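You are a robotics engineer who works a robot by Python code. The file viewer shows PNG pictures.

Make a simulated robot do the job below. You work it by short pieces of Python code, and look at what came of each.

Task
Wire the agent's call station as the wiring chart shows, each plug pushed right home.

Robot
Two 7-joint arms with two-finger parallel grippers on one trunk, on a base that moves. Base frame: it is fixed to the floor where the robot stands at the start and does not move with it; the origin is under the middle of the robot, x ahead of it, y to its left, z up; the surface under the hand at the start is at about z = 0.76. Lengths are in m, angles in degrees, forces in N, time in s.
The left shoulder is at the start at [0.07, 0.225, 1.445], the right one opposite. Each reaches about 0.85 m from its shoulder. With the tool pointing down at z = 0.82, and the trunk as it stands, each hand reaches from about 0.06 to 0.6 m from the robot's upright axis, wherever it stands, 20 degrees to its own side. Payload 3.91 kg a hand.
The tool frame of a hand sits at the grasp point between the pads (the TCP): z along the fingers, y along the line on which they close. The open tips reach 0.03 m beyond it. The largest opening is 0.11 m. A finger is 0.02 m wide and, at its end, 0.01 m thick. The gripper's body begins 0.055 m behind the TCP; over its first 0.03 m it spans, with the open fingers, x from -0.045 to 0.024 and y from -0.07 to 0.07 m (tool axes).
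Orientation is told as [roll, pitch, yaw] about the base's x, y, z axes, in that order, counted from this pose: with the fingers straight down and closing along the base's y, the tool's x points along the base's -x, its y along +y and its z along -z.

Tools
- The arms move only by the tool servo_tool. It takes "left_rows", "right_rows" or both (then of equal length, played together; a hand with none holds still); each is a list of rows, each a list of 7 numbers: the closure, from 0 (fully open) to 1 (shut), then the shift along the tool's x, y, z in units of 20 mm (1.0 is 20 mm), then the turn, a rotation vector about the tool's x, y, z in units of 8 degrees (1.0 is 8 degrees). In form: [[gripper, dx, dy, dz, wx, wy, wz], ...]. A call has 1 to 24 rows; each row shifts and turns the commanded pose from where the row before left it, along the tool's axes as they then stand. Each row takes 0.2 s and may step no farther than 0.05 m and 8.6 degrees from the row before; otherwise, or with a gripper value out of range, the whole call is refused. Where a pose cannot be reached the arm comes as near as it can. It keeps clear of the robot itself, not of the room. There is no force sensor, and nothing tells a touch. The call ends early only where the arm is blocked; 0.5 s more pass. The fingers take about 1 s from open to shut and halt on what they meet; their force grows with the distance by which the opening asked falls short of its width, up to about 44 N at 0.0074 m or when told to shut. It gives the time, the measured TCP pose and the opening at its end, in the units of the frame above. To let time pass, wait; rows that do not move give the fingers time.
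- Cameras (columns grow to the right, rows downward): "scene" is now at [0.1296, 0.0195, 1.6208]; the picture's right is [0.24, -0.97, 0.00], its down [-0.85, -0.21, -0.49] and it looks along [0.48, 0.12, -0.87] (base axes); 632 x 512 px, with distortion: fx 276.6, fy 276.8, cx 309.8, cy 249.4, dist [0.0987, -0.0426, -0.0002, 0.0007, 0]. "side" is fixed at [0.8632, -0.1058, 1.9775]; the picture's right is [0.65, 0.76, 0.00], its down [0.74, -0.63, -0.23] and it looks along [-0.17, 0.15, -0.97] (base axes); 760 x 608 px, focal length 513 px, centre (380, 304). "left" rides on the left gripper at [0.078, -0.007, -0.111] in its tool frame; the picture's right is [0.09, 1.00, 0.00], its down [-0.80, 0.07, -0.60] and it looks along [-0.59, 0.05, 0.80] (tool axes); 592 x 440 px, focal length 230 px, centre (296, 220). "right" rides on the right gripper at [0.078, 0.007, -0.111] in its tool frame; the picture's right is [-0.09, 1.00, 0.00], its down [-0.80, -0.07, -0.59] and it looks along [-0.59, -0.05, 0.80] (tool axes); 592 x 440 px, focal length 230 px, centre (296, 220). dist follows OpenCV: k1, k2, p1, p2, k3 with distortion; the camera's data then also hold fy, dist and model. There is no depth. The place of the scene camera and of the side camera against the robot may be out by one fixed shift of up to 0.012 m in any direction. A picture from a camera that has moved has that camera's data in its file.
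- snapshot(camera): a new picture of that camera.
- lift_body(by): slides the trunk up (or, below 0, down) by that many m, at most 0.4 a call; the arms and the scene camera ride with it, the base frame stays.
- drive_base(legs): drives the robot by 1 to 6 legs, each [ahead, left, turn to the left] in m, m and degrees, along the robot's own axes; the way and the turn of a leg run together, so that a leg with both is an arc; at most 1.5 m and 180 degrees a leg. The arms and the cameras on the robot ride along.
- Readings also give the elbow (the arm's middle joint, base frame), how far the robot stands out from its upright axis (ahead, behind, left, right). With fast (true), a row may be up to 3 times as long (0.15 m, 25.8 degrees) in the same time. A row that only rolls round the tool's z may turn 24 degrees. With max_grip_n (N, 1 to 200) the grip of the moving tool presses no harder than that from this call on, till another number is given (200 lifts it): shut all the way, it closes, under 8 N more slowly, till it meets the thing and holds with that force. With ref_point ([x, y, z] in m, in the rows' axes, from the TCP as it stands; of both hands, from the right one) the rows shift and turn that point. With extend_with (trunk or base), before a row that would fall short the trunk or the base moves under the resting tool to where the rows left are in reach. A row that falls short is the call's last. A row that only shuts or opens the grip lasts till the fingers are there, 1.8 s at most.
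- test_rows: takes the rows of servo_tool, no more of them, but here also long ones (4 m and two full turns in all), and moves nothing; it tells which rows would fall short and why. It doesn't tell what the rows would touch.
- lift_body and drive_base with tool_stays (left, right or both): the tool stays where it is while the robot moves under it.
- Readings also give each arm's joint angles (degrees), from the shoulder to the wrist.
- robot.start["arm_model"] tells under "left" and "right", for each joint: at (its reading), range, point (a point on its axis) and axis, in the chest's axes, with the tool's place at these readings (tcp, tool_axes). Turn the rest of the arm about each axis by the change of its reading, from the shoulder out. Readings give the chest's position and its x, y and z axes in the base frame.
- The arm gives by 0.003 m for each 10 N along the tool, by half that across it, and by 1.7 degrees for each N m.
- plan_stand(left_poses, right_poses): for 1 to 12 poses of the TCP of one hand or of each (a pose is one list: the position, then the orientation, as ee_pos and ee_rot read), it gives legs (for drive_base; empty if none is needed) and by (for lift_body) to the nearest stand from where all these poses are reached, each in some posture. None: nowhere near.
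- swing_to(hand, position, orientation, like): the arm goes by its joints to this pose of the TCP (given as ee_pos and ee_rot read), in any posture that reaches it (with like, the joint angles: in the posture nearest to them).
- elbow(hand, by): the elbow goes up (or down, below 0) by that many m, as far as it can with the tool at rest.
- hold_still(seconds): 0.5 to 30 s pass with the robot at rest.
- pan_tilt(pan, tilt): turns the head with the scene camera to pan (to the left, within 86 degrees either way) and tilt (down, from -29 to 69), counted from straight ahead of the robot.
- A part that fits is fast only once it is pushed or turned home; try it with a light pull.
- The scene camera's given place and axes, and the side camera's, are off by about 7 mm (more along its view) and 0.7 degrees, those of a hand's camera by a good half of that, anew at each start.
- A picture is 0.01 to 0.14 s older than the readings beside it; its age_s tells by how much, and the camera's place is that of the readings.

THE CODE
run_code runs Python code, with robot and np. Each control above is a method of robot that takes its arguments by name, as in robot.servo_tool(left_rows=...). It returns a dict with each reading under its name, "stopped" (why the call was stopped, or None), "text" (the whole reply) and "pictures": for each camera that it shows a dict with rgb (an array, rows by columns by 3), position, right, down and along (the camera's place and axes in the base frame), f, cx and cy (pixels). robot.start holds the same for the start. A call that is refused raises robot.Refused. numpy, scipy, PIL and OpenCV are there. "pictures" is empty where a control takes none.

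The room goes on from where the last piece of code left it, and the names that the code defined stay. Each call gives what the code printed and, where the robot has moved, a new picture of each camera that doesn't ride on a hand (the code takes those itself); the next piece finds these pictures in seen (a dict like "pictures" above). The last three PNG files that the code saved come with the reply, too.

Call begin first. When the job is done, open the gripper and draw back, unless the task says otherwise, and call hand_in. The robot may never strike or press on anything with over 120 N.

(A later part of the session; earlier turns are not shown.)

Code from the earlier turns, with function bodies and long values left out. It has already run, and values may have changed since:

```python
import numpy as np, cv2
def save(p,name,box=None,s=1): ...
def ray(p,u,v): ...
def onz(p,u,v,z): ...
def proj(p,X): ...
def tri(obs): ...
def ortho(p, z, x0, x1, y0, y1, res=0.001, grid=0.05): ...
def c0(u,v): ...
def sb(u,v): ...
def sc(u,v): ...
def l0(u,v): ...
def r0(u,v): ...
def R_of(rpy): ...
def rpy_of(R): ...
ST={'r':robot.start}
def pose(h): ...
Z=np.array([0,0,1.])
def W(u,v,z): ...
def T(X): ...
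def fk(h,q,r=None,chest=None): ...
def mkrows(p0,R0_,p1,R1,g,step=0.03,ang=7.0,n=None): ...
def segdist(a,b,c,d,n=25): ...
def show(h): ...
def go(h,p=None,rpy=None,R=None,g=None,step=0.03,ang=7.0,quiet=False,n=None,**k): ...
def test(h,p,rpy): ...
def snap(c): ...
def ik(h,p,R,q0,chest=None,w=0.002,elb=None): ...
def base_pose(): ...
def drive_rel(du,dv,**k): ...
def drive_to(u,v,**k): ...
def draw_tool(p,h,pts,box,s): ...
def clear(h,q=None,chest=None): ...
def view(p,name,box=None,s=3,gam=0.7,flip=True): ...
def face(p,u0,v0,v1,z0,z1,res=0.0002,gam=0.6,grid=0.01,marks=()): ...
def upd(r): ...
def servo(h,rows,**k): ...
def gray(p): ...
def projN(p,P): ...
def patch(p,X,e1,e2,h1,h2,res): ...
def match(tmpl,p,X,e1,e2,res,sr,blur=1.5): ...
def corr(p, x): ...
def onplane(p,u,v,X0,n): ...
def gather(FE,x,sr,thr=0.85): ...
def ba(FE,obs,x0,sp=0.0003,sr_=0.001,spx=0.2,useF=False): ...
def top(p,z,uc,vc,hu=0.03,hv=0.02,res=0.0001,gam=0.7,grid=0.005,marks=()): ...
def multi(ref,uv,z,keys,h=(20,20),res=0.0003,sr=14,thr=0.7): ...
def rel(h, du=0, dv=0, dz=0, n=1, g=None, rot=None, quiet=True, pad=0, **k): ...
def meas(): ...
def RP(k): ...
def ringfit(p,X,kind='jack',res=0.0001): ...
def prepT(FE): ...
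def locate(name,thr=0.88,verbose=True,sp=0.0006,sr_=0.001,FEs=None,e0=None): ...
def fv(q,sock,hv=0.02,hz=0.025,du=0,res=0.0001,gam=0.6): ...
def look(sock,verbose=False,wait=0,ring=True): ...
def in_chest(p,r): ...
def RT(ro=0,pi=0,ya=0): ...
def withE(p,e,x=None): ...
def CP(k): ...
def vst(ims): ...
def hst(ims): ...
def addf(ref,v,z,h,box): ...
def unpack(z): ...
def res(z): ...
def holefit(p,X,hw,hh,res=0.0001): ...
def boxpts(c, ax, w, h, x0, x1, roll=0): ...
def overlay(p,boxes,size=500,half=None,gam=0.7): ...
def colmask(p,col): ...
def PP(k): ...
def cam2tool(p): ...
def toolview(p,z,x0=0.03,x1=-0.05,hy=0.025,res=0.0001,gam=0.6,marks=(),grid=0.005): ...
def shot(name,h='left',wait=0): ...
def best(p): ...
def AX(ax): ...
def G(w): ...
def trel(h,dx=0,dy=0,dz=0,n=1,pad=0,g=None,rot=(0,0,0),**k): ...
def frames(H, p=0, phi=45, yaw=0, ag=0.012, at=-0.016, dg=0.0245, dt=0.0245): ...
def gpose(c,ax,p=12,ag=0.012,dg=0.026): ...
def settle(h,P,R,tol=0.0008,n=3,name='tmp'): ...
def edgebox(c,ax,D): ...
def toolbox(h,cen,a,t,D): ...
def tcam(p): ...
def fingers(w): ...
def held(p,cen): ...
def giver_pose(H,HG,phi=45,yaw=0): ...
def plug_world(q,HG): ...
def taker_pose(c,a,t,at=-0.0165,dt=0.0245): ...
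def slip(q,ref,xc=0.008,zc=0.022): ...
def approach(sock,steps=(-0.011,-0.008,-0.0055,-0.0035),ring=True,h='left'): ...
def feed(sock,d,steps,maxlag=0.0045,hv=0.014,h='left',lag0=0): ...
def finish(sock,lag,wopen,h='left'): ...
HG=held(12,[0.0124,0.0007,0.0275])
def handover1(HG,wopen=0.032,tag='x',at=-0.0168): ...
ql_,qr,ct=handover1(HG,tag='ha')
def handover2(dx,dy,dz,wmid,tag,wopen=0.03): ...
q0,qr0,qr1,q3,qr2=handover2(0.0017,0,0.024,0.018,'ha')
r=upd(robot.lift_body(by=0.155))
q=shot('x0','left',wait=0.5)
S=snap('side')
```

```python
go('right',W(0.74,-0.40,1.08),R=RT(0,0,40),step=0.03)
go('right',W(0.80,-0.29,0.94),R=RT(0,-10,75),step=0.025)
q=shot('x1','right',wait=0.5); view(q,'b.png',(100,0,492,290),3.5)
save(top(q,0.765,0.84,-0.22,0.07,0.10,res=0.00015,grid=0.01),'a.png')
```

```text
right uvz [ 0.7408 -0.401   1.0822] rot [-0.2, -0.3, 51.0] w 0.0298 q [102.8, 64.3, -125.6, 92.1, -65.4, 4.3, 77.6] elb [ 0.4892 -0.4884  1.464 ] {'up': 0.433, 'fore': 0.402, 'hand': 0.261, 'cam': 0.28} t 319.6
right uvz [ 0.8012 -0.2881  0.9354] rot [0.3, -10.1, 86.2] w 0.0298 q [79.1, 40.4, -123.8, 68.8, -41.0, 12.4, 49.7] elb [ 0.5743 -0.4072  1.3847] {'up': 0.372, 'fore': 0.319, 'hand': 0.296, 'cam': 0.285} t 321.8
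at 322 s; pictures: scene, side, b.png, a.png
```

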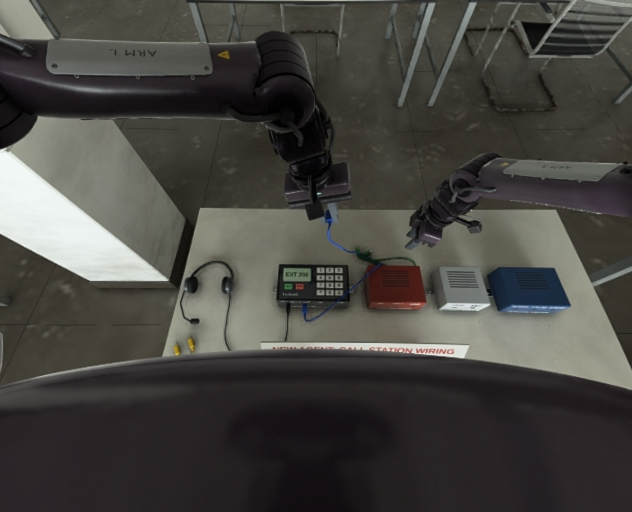

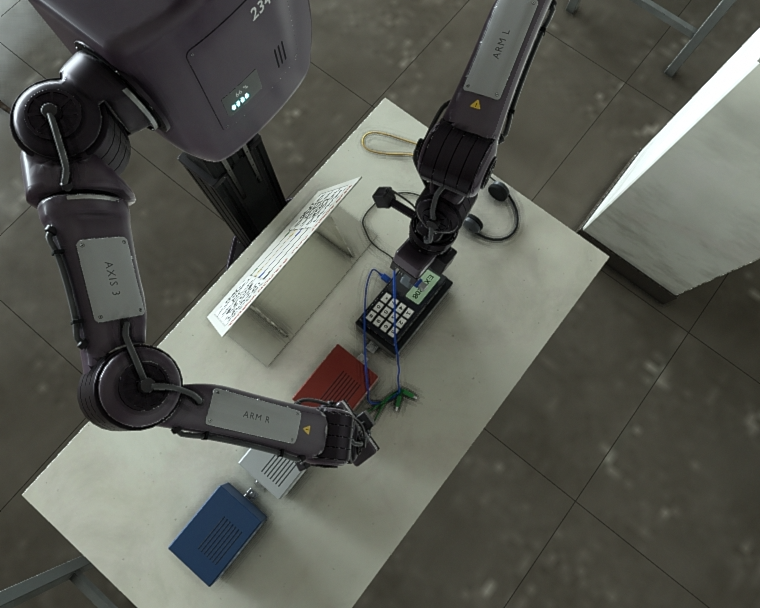

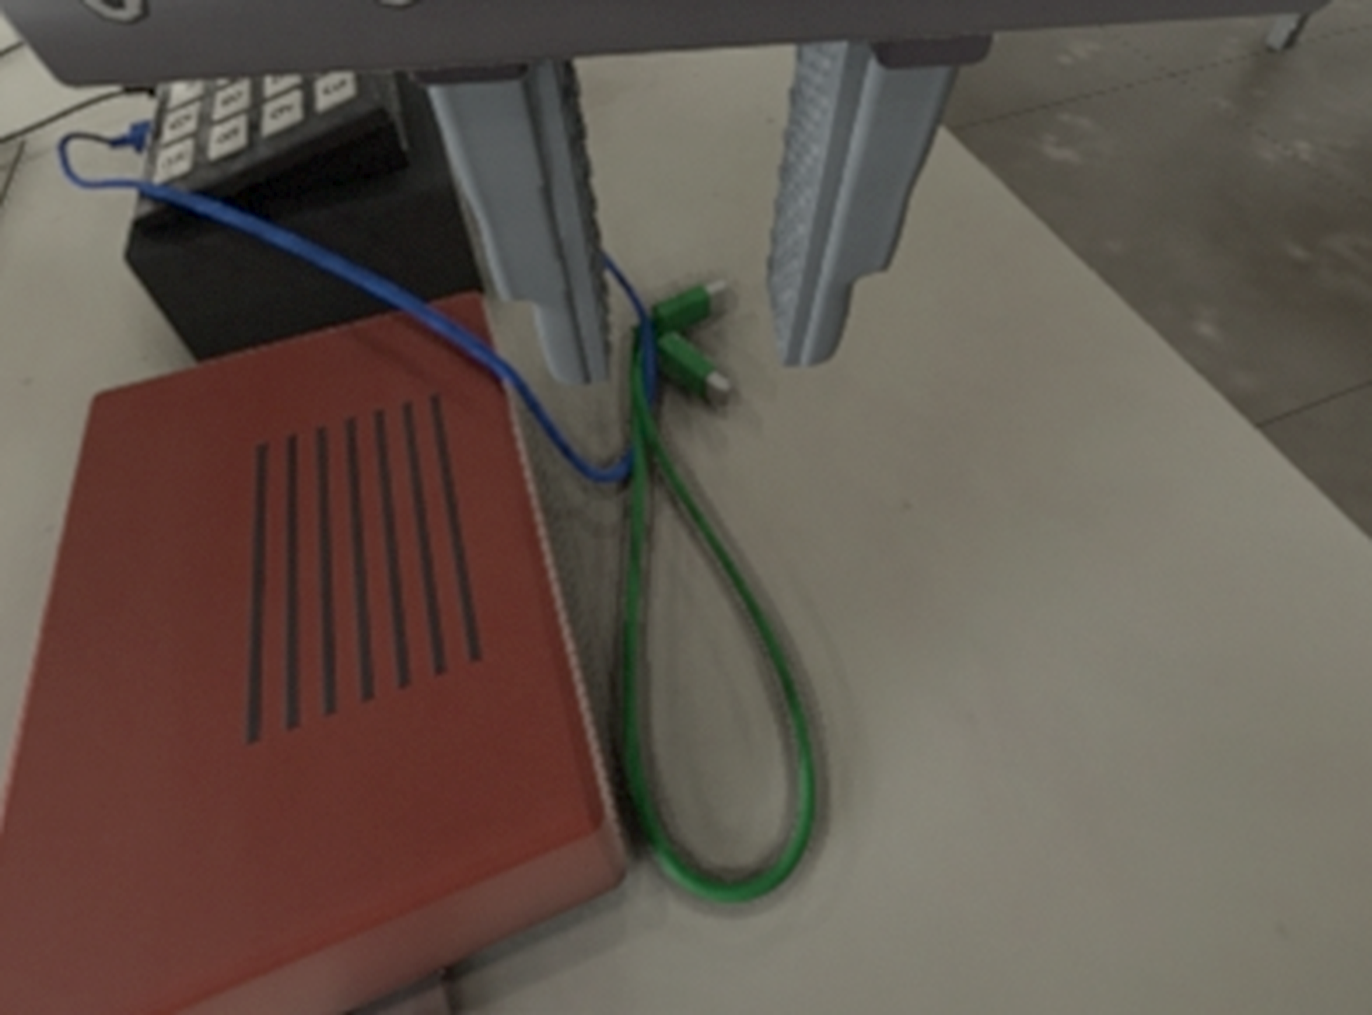

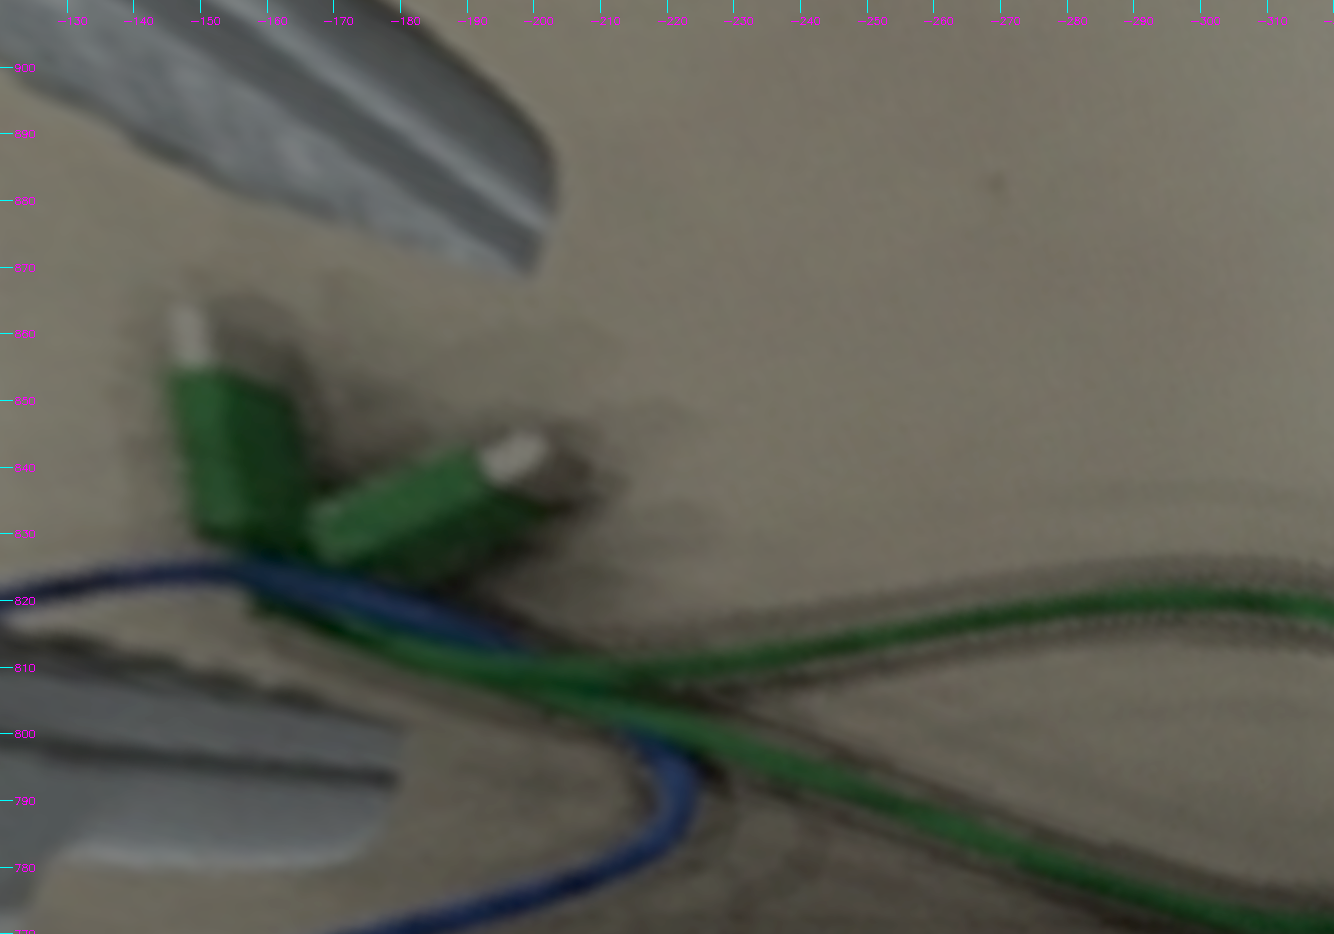

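```python
go('right',W(0.72,-0.42,1.10),R=RT(10,0,20),step=0.03)
go('right',W(0.64,-0.44,1.17),R=RT(15,0,0),step=0.03)
rel('left',0,0,0.04,n=4)
drive_rel(-0.05,-0.04); show('left')
S=snap('side'); i1=view(S,None,(280,260,480,500),4,flip=False)
drive_rel(-0.06,-0.06); show('left')
S=snap('side'); i2=view(S,None,(280,260,480,500),4,flip=False)
save(hst([i1,i2]),'a.png')
q=shot('x0','left',wait=0.5); view(q,'b.png',s=2)
```

```text
right uvz [ 0.7183 -0.4204  1.1019] rot [9.9, -0.5, 30.9] w 0.0298 q [96.7, 72.1, -113.6, 88.7, -72.7, 12.2, 87.3] elb [ 0.4547 -0.5049  1.4485] {'up': 0.431, 'fore': 0.415, 'hand': 0.251, 'cam': 0.279} t 324.5
!! right hand out of reach, approached as far as the arm can: row 4 (row 4: joint 5 at its end (1 is at the shoulder); short by 0.014 m and 3.0 degrees)
Traceback (most recent call last):
  File "code67", line 3, in <module>
    go('right',W(0.64,-0.44,1.17),R=RT(15,0,0),step=0.03)
    ~~^^^^^^^^^^^^^^^^^^^^^^^^^^^^^^^^^^^^^^^^^^^^^^^^^^^
  File "code5", line 25, in go
    r=servo(h,mkrows(p0,R0_,p1,R1,GR[h],step,ang,n),**k)
  File "code14", line 12, in servo
    if r.get('stopped') or r.get('short'): raise RuntimeError('move fell short: '+str(r.get('stopped')))
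                                           ^^^^^^^^^^^^^^^^^^^^^^^^^^^^^^^^^^^^^^^^^^^^^^^^^^^^^^^^^^^^^
RuntimeError: move fell short: None
at 327 s; pictures: scene, side
```

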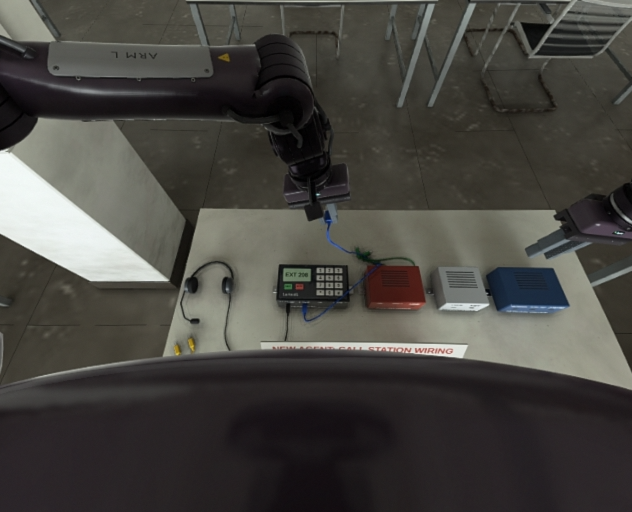

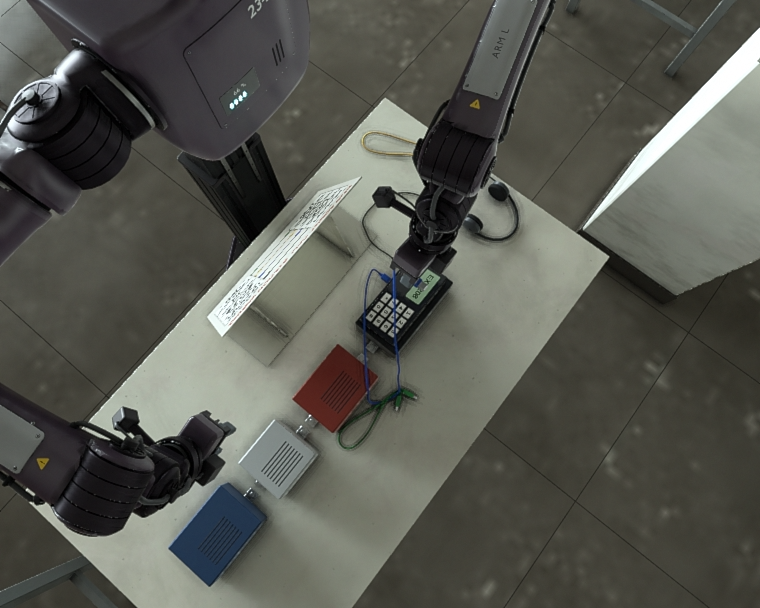

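```python
show('right')
rel('left',0,0,0.035,n=4)
drive_rel(-0.05,-0.04); show('left')
S=snap('side'); i1=view(S,None,(280,260,480,500),4,flip=False)
drive_rel(-0.05,-0.06); show('left')
S=snap('side'); i2=view(S,None,(280,260,480,500),4,flip=False)
save(hst([i1,i2]),'a.png')
q=shot('x0','left',wait=0.5); view(q,'b.png',s=2)
```

```text
right uvz [ 0.6503 -0.4362  1.1636] rot [13.8, 0.2, 13.9] w 0.0298 q [102.8, 90.3, -106.6, 102.7, -83.8, 12.7, 100.5] elb [ 0.3625 -0.5285  1.4446] {'up': 0.44, 'fore': 0.441, 'hand': 0.232, 'cam': 0.297} t 326.6
base uv [ 0.2147 -0.0474] 11.6 [0.2238, 0.0009, 11.7]
left uvz [ 0.6656 -0.075   1.208 ] rot [-14.4, -0.5, 11.2] w 0.0137 q [100.0, 19.7, -98.4, 99.5, -68.7, 10.3, 171.6] elb [0.5749 0.2679 1.494 ] {'up': 0.462, 'fore': 0.462, 'hand': 0.247, 'cam': 0.305} t 329.4
base uv [ 0.1644 -0.1103] 11.6 [0.1785, -0.0654, 11.5]
left uvz [ 0.6154 -0.1357  1.2076] rot [-14.4, -0.5, 11.2] w 0.0137 q [99.9, 19.6, -98.3, 99.5, -68.8, 10.3, 171.7] elb [0.5202 0.205  1.4909] {'up': 0.461, 'fore': 0.448, 'hand': 0.215, 'cam': 0.297} t 331.8
at 333 s; pictures: scene, side, a.png, b.png
```

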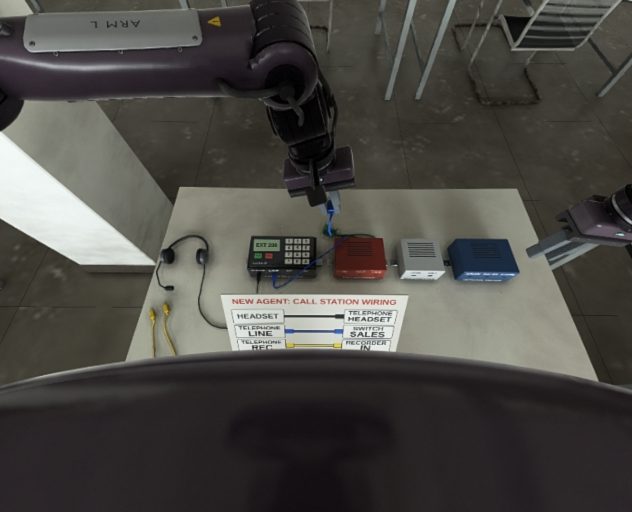

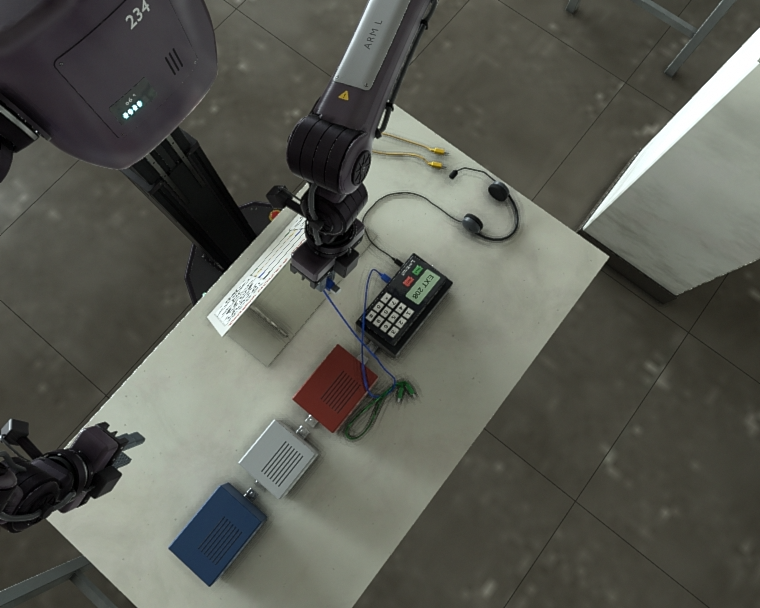

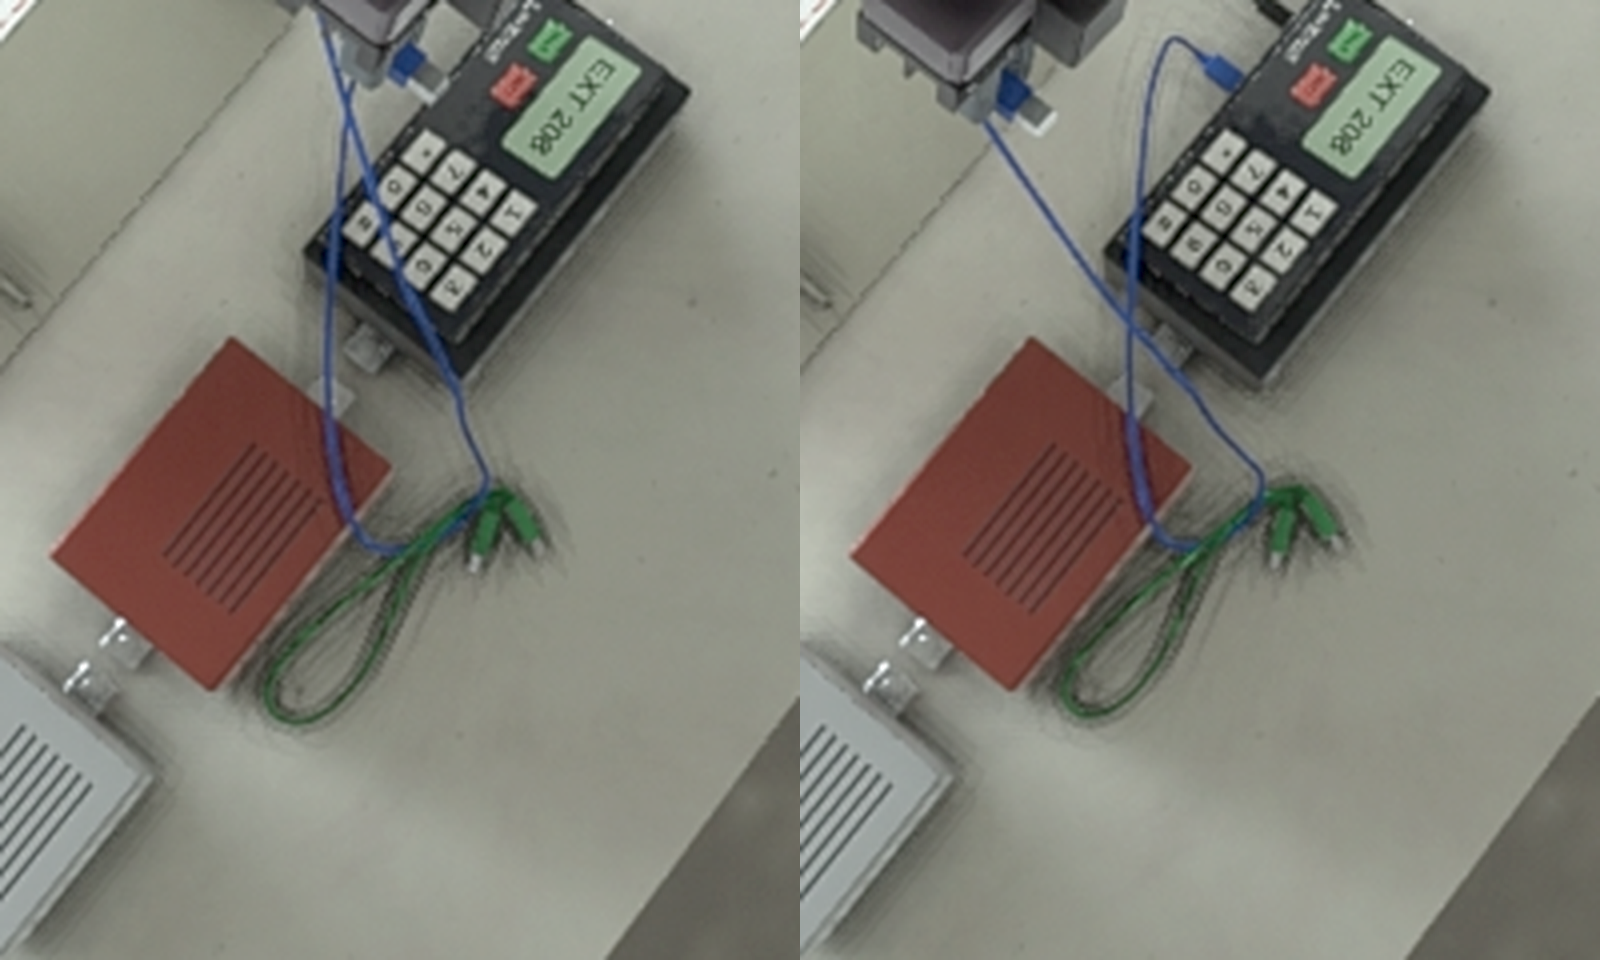

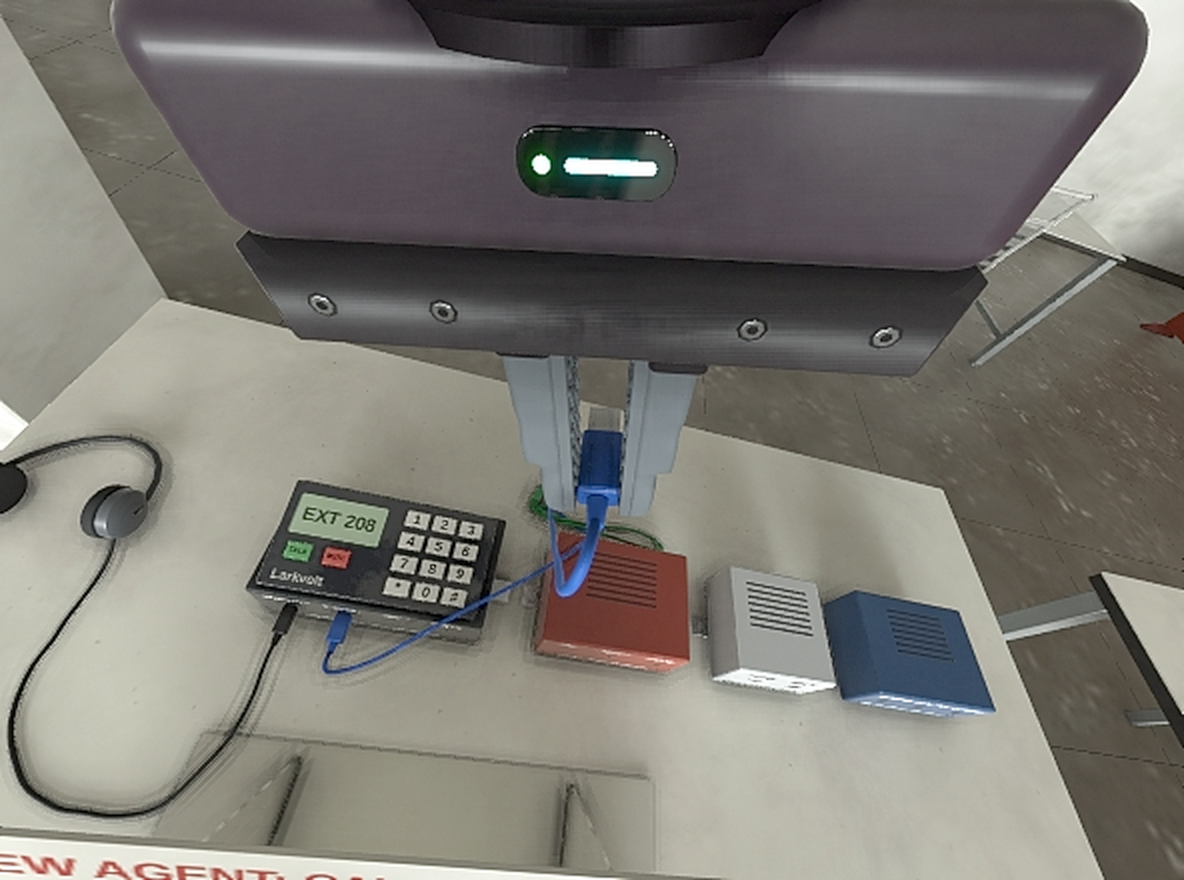

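```python
drive_to(0.285,-0.02); show('left')
r=upd(robot.lift_body(by=-0.15)); show('left'); show('right')
go('right',W(0.74,-0.42,1.0),R=RT(0,0,40),step=0.03)
go('right',W(0.82,-0.28,0.90),R=RT(0,0,85),g=G(0.06),step=0.025)
q=shot('x2','right',wait=0.5); view(q,'b.png',(100,0,492,290),3.5)
save(top(q,0.763,0.82,-0.24,0.07,0.14,res=0.0002,grid=0.01),'a.png')
```

```text
base uv [ 0.2872 -0.0187] 11.8 [0.2859, 0.039, 11.9]
left uvz [ 0.7358 -0.0445  1.2051] rot [-14.6, -0.2, 11.5] w 0.0137 q [99.9, 19.6, -98.2, 99.5, -68.8, 10.3, 171.9] elb [0.6382 0.2942 1.4909] {'up': 0.451, 'fore': 0.487, 'hand': 0.299, 'cam': 0.33} t 335.4
left uvz [ 0.7342 -0.0468  1.0565] rot [-14.6, -0.3, 11.5] w 0.0137 q [99.8, 19.7, -98.2, 99.4, -68.8, 10.3, 171.7] elb [0.6357 0.2946 1.3444] {'up': 0.315, 'fore': 0.354, 'hand': 0.24, 'cam': 0.207} t 338.0
right uvz [ 0.6643 -0.452   1.0146] rot [14.2, 0.0, 13.5] w 0.0298 q [102.4, 90.7, -106.1, 102.7, -83.7, 12.8, 100.4] elb [ 0.378  -0.5425  1.2939] {'up': 0.297, 'fore': 0.323, 'hand': 0.21, 'cam': 0.206} t 338.0
right uvz [ 0.7431 -0.419   0.9975] rot [0.3, 0.2, 51.1] w 0.0298 q [102.1, 70.9, -111.4, 96.7, -79.7, 2.9, 75.9] elb [ 0.4762 -0.5163  1.3147] {'up': 0.292, 'fore': 0.318, 'hand': 0.261, 'cam': 0.249} t 340.4
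right uvz [ 0.8205 -0.2808  0.9002] rot [-0.4, 0.1, 95.8] w 0.0598 q [89.0, 40.8, -116.0, 79.9, -63.3, 3.1, 46.1] elb [ 0.5976 -0.4216  1.2942] {'up': 0.27, 'fore': 0.287, 'hand': 0.32, 'cam': 0.316} t 342.9
at 343 s; pictures: scene, side, b.png, a.png
```

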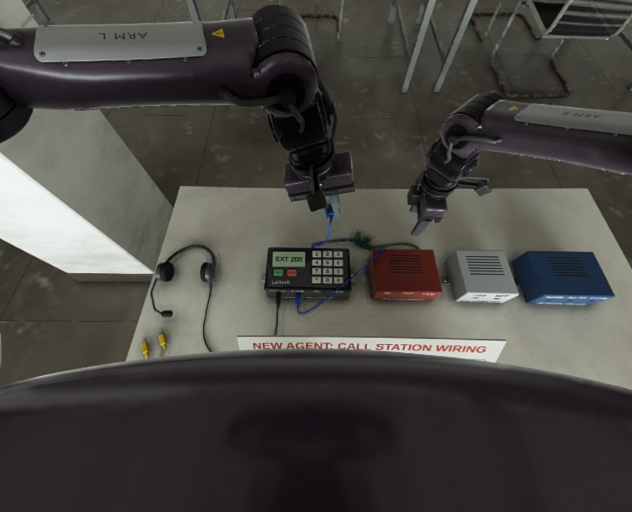

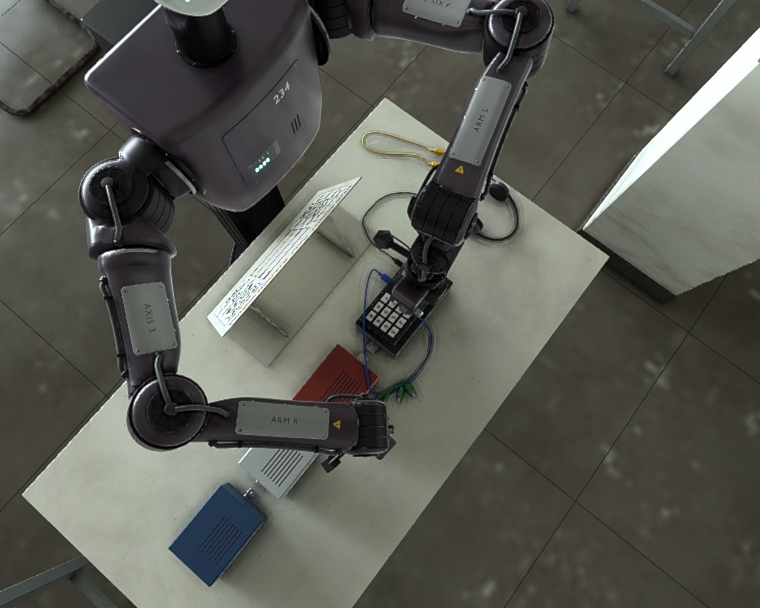

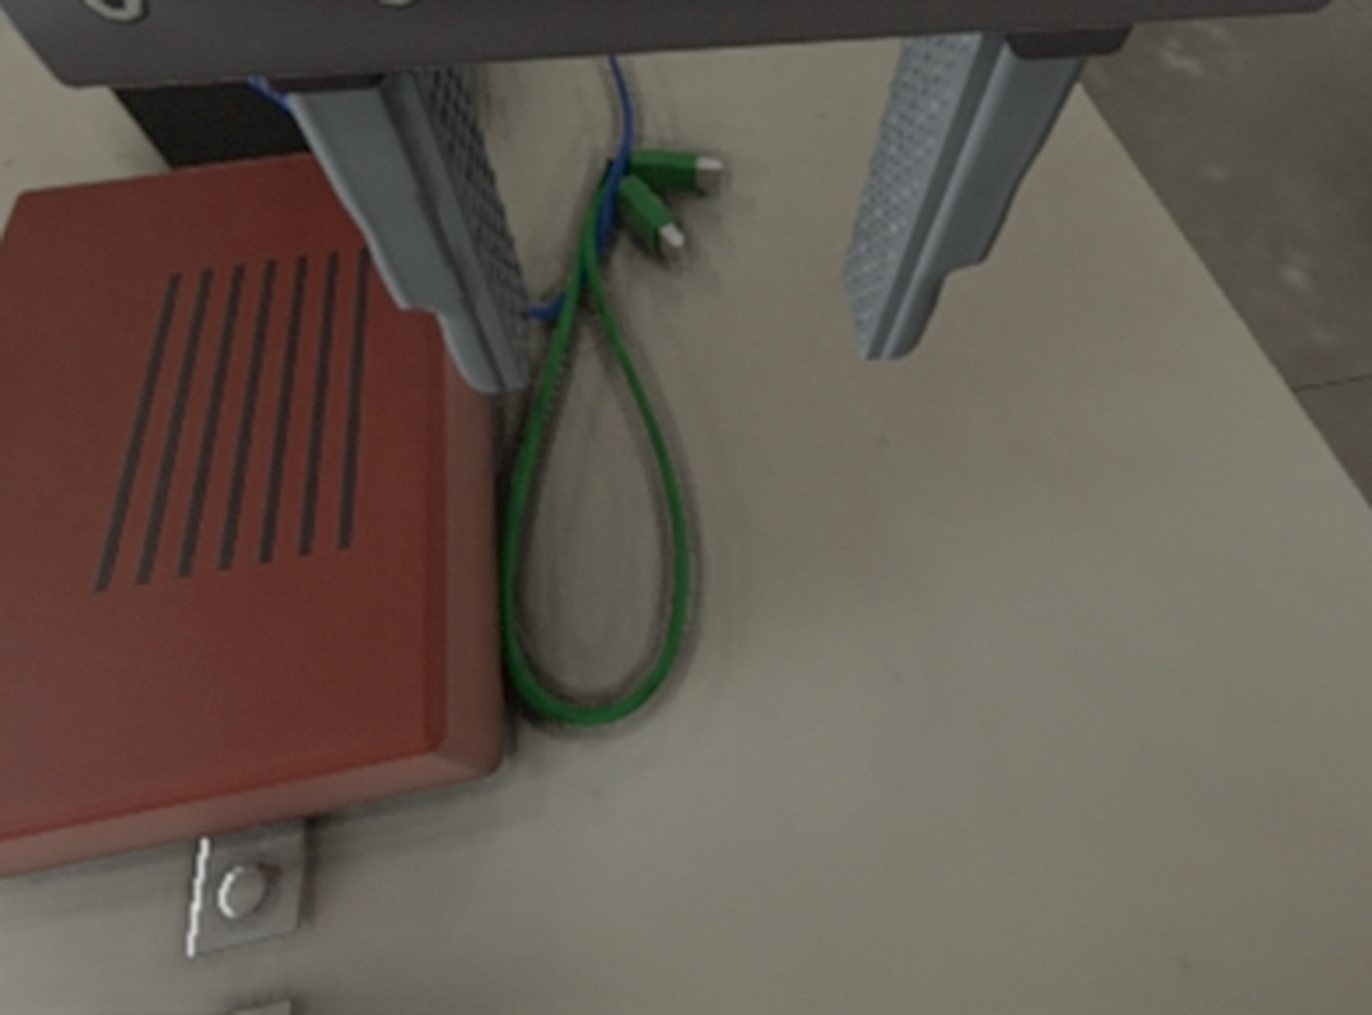

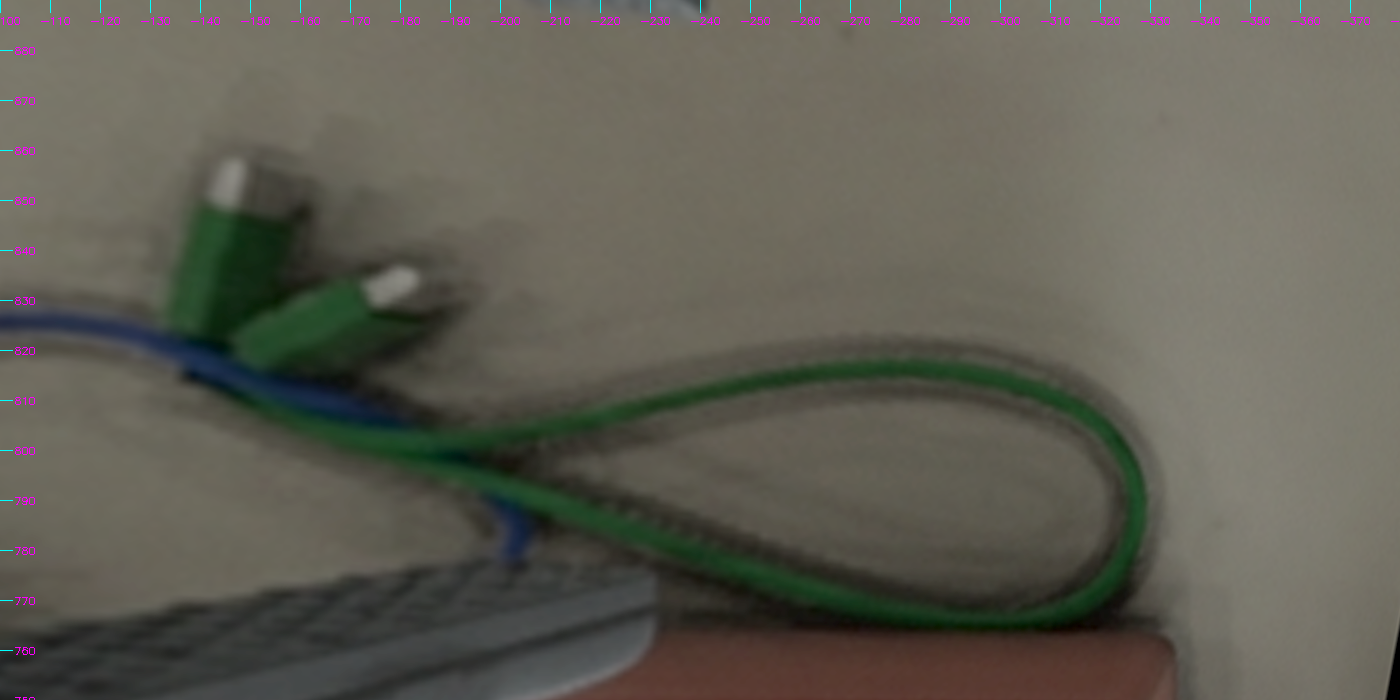

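```python
go('left',W(0.72,0.06,1.03),R=RT(-15,0,0),step=0.02)
Pc=W(0.8125,-0.303,0.7915); Rc=RT(0,0,74)
go('right',Pc+Z*0.04,R=Rc,g=G(0.02),step=0.015)
go('right',Pc+Z*0.006,R=Rc,step=0.008)
q=settle('right',Pc,Rc,name='x3',tol=0.0009)
save(toolview(q,0.029,x0=0.05,x1=-0.03),'a.png')
```

```text
left uvz [0.7192 0.0613 1.0283] rot [-14.8, 0.4, 11.0] w 0.0137 q [98.2, 38.9, -101.3, 111.5, -67.8, 8.3, 163.0] elb [0.5921 0.3838 1.3228] {'up': 0.318, 'fore': 0.334, 'hand': 0.222, 'cam': 0.177} t 345.0
right uvz [ 0.8126 -0.3046  0.831 ] rot [0.2, 0.1, 85.2] w 0.0197 q [80.7, 40.8, -114.7, 73.1, -58.6, 1.7, 50.9] elb [ 0.5941 -0.4217  1.246 ] {'up': 0.238, 'fore': 0.246, 'hand': 0.314, 'cam': 0.307} t 347.4
right uvz [ 0.8123 -0.3014  0.7982] rot [-0.2, -0.1, 85.2] w 0.0197 q [76.6, 38.3, -114.9, 68.5, -55.0, 1.4, 49.7] elb [ 0.5984 -0.4084  1.2283] {'up': 0.224, 'fore': 0.23, 'hand': 0.313, 'cam': 0.315} t 348.8
  settle err mm [-0.2 -1.3 -7.2] deg [-0.03  0.07 -0.15]
  settle err mm [-0.1  0.4 -0.2] deg [ 0.    0.03 -0.13]
at 350 s; pictures: scene, side, a.png
```

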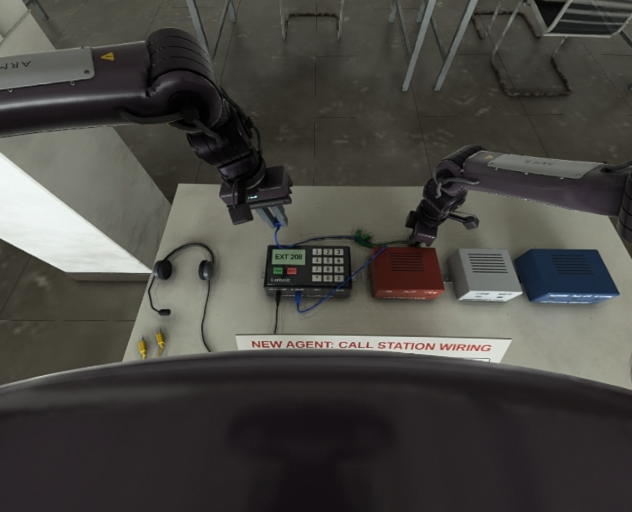

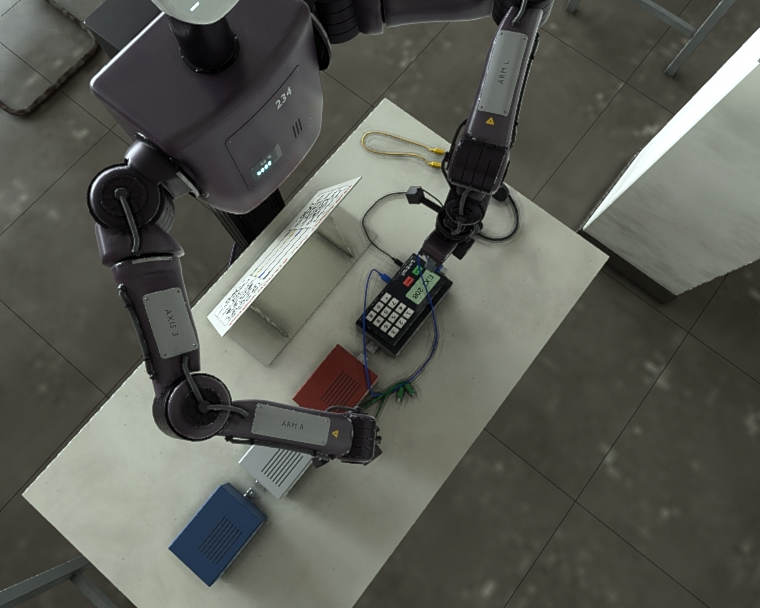

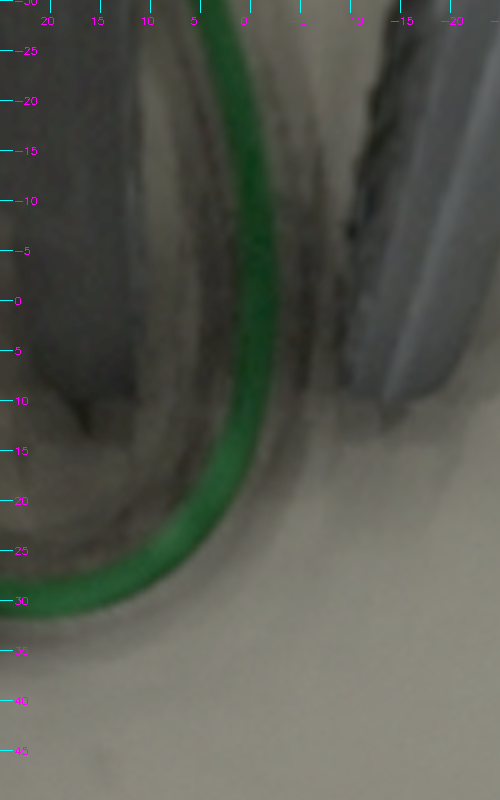

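```python
rel('right',0,0,-0.001,pad=1)
rel('right',g=G(0.008),pad=2); rel('right',g=G(0.001),pad=3,quiet=False)
rel('right',0,0.005,0.04,n=5,quiet=False)
q=shot('x4','right'); i0=view(q,None,(146,60,446,290),2.6)
go('right',W(0.812,-0.24,0.91),R=Rc,step=0.012)
q=shot('x5','right',wait=0.5); i1=view(q,None,(146,60,446,290),2.6)
save(hst([i0,i1]),'a.png')
q=shot('x6','left'); view(q,'b.png',s=2)
```

```text
right uvz [ 0.8128 -0.3025  0.7895] rot [-0.1, -0.1, 85.2] w 0.0024 q [75.6, 37.7, -115.0, 67.1, -54.3, 1.7, 49.2] elb [ 0.5974 -0.4103  1.2232] {'up': 0.221, 'fore': 0.226, 'hand': 0.313, 'cam': 0.318} t 352.6
right uvz [ 0.813  -0.2983  0.8308] rot [-0.1, -0.2, 85.2] w 0.0024 q [81.5, 40.5, -115.4, 74.0, -58.2, 1.8, 52.1] elb [ 0.5982 -0.4199  1.245 ] {'up': 0.236, 'fore': 0.246, 'hand': 0.314, 'cam': 0.306} t 354.2
right uvz [ 0.8105 -0.2393  0.9098] rot [0.0, 0.1, 84.6] w 0.0024 q [89.0, 39.2, -110.9, 84.2, -68.4, 1.2, 62.4] elb [ 0.605  -0.4161  1.2819] {'up': 0.258, 'fore': 0.281, 'hand': 0.311, 'cam': 0.287} t 356.4
at 357 s; pictures: scene, side, a.png, b.png
```

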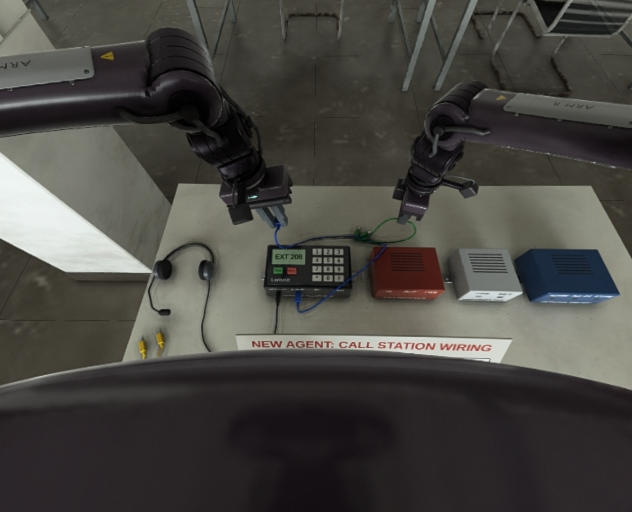

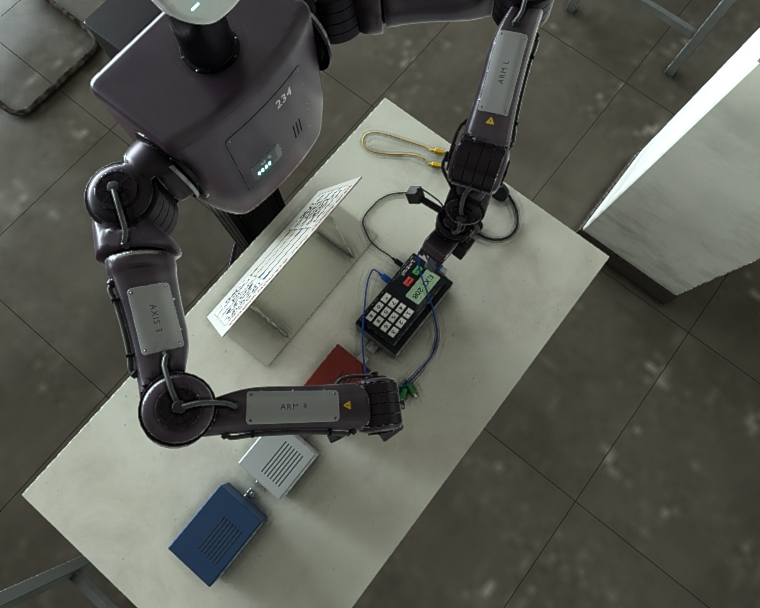

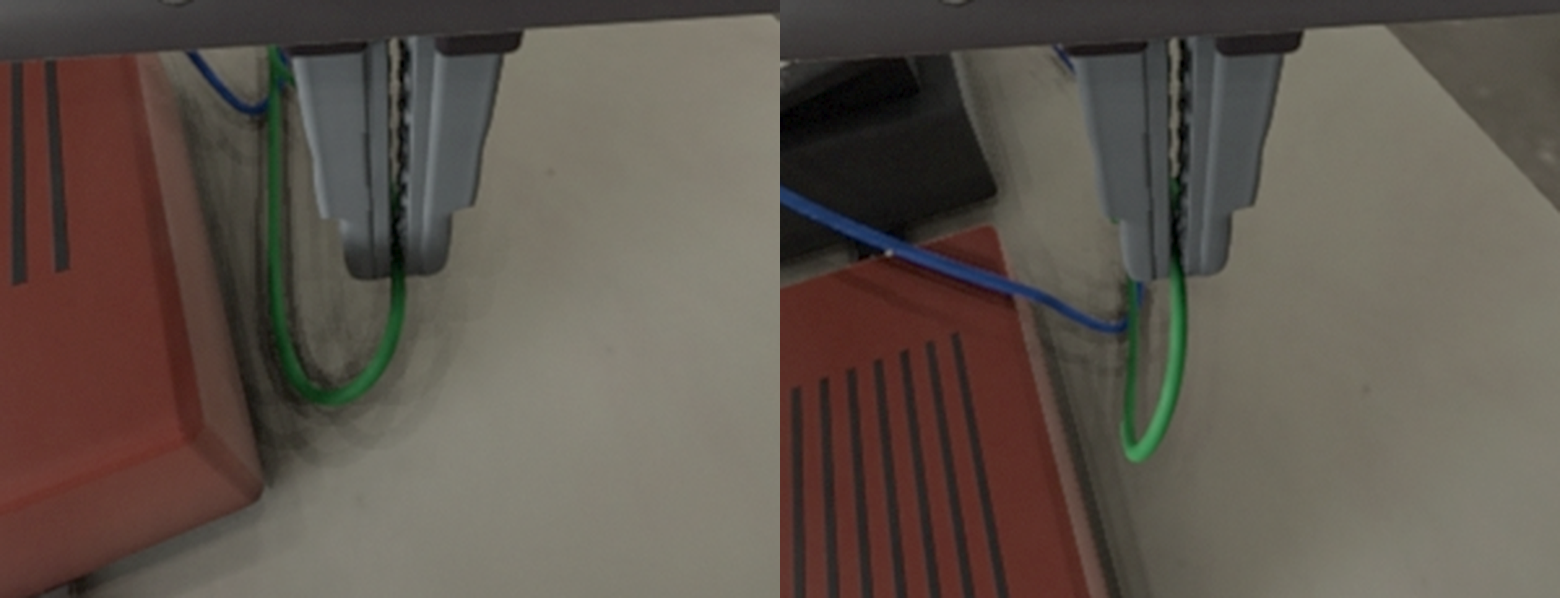

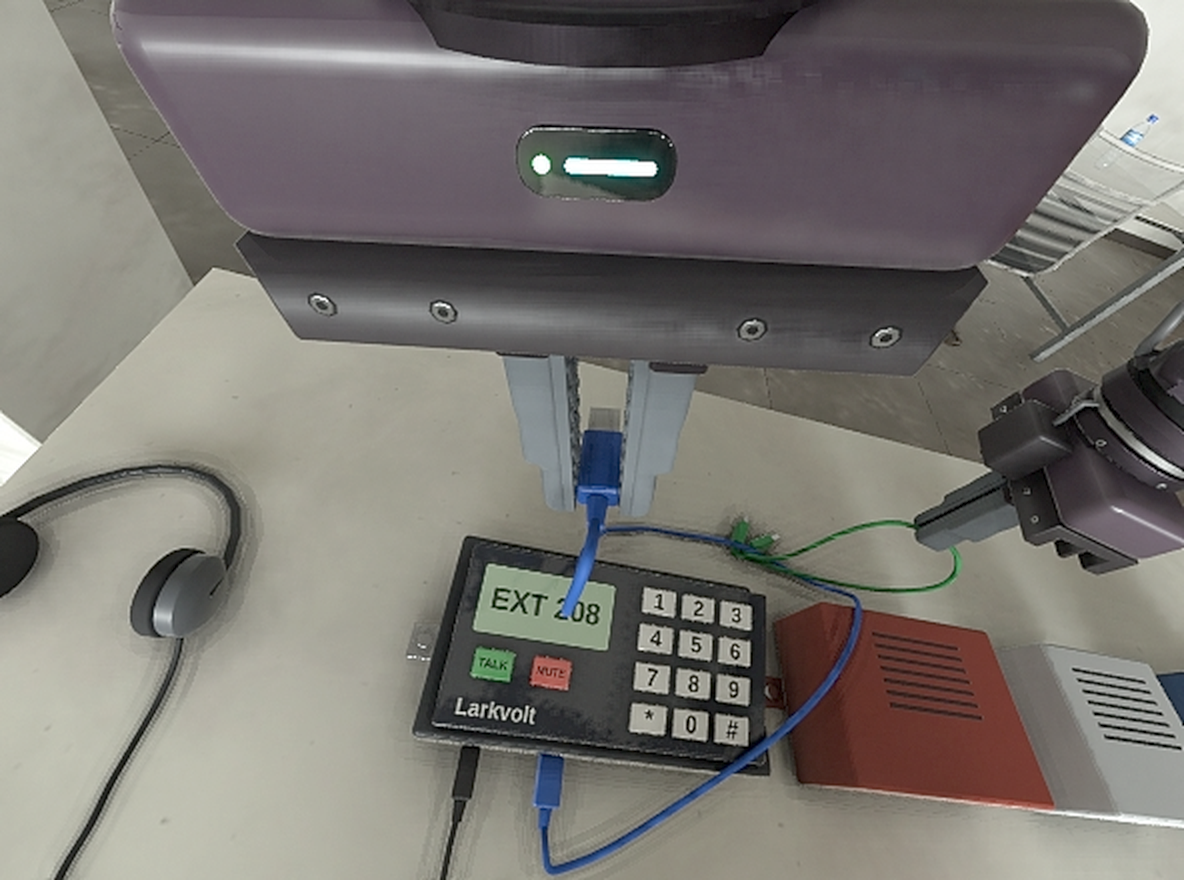

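```python
go('right',W(0.805,-0.19,0.97),R=Rc,step=0.012)
q=shot('x7','left',wait=0.5); i0=view(q,None,(20,100,260,260),3.2)
r=upd(robot.lift_body(by=0.07,tool_stays='left')); show('right')
q=shot('x8','left',wait=0.5); i1=view(q,None,(20,100,260,260),3.2)
r=upd(robot.lift_body(by=0.07,tool_stays='left')); show('right'); show('left')
q=shot('x9','left',wait=1.0); i2=view(q,None,(20,100,260,260),3.2)
save(hst([i0,i1]),'a.png'); view(q,'b.png',s=2)
```

```text
right uvz [ 0.8052 -0.1908  0.9679] rot [0.0, 0.0, 85.1] w 0.0024 q [98.6, 34.8, -112.4, 90.6, -72.3, 6.7, 72.0] elb [ 0.6162 -0.3938  1.3177] {'up': 0.274, 'fore': 0.317, 'hand': 0.304, 'cam': 0.288} t 358.9
right uvz [ 0.8025 -0.1911  1.039 ] rot [0.0, 0.1, 85.1] w 0.0024 q [98.8, 34.7, -112.7, 90.5, -72.2, 6.8, 72.1] elb [ 0.6143 -0.3903  1.3914] {'up': 0.344, 'fore': 0.379, 'hand': 0.307, 'cam': 0.312} t 361.4
right uvz [ 0.8043 -0.1906  1.1098] rot [0.0, 0.0, 85.1] w 0.0024 q [98.8, 35.0, -112.2, 90.8, -72.7, 6.8, 72.0] elb [ 0.6159 -0.394   1.4586] {'up': 0.41, 'fore': 0.44, 'hand': 0.318, 'cam': 0.347} t 364.9
left uvz [0.72   0.0597 1.0274] rot [-15.0, 0.3, 10.9] w 0.0137 q [84.2, 35.2, -109.6, 102.1, -54.9, -3.0, 153.6] elb [0.6031 0.3674 1.3914] {'up': 0.422, 'fore': 0.344, 'hand': 0.223, 'cam': 0.177} t 364.9
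at 367 s; pictures: scene, side, a.png, b.png
```

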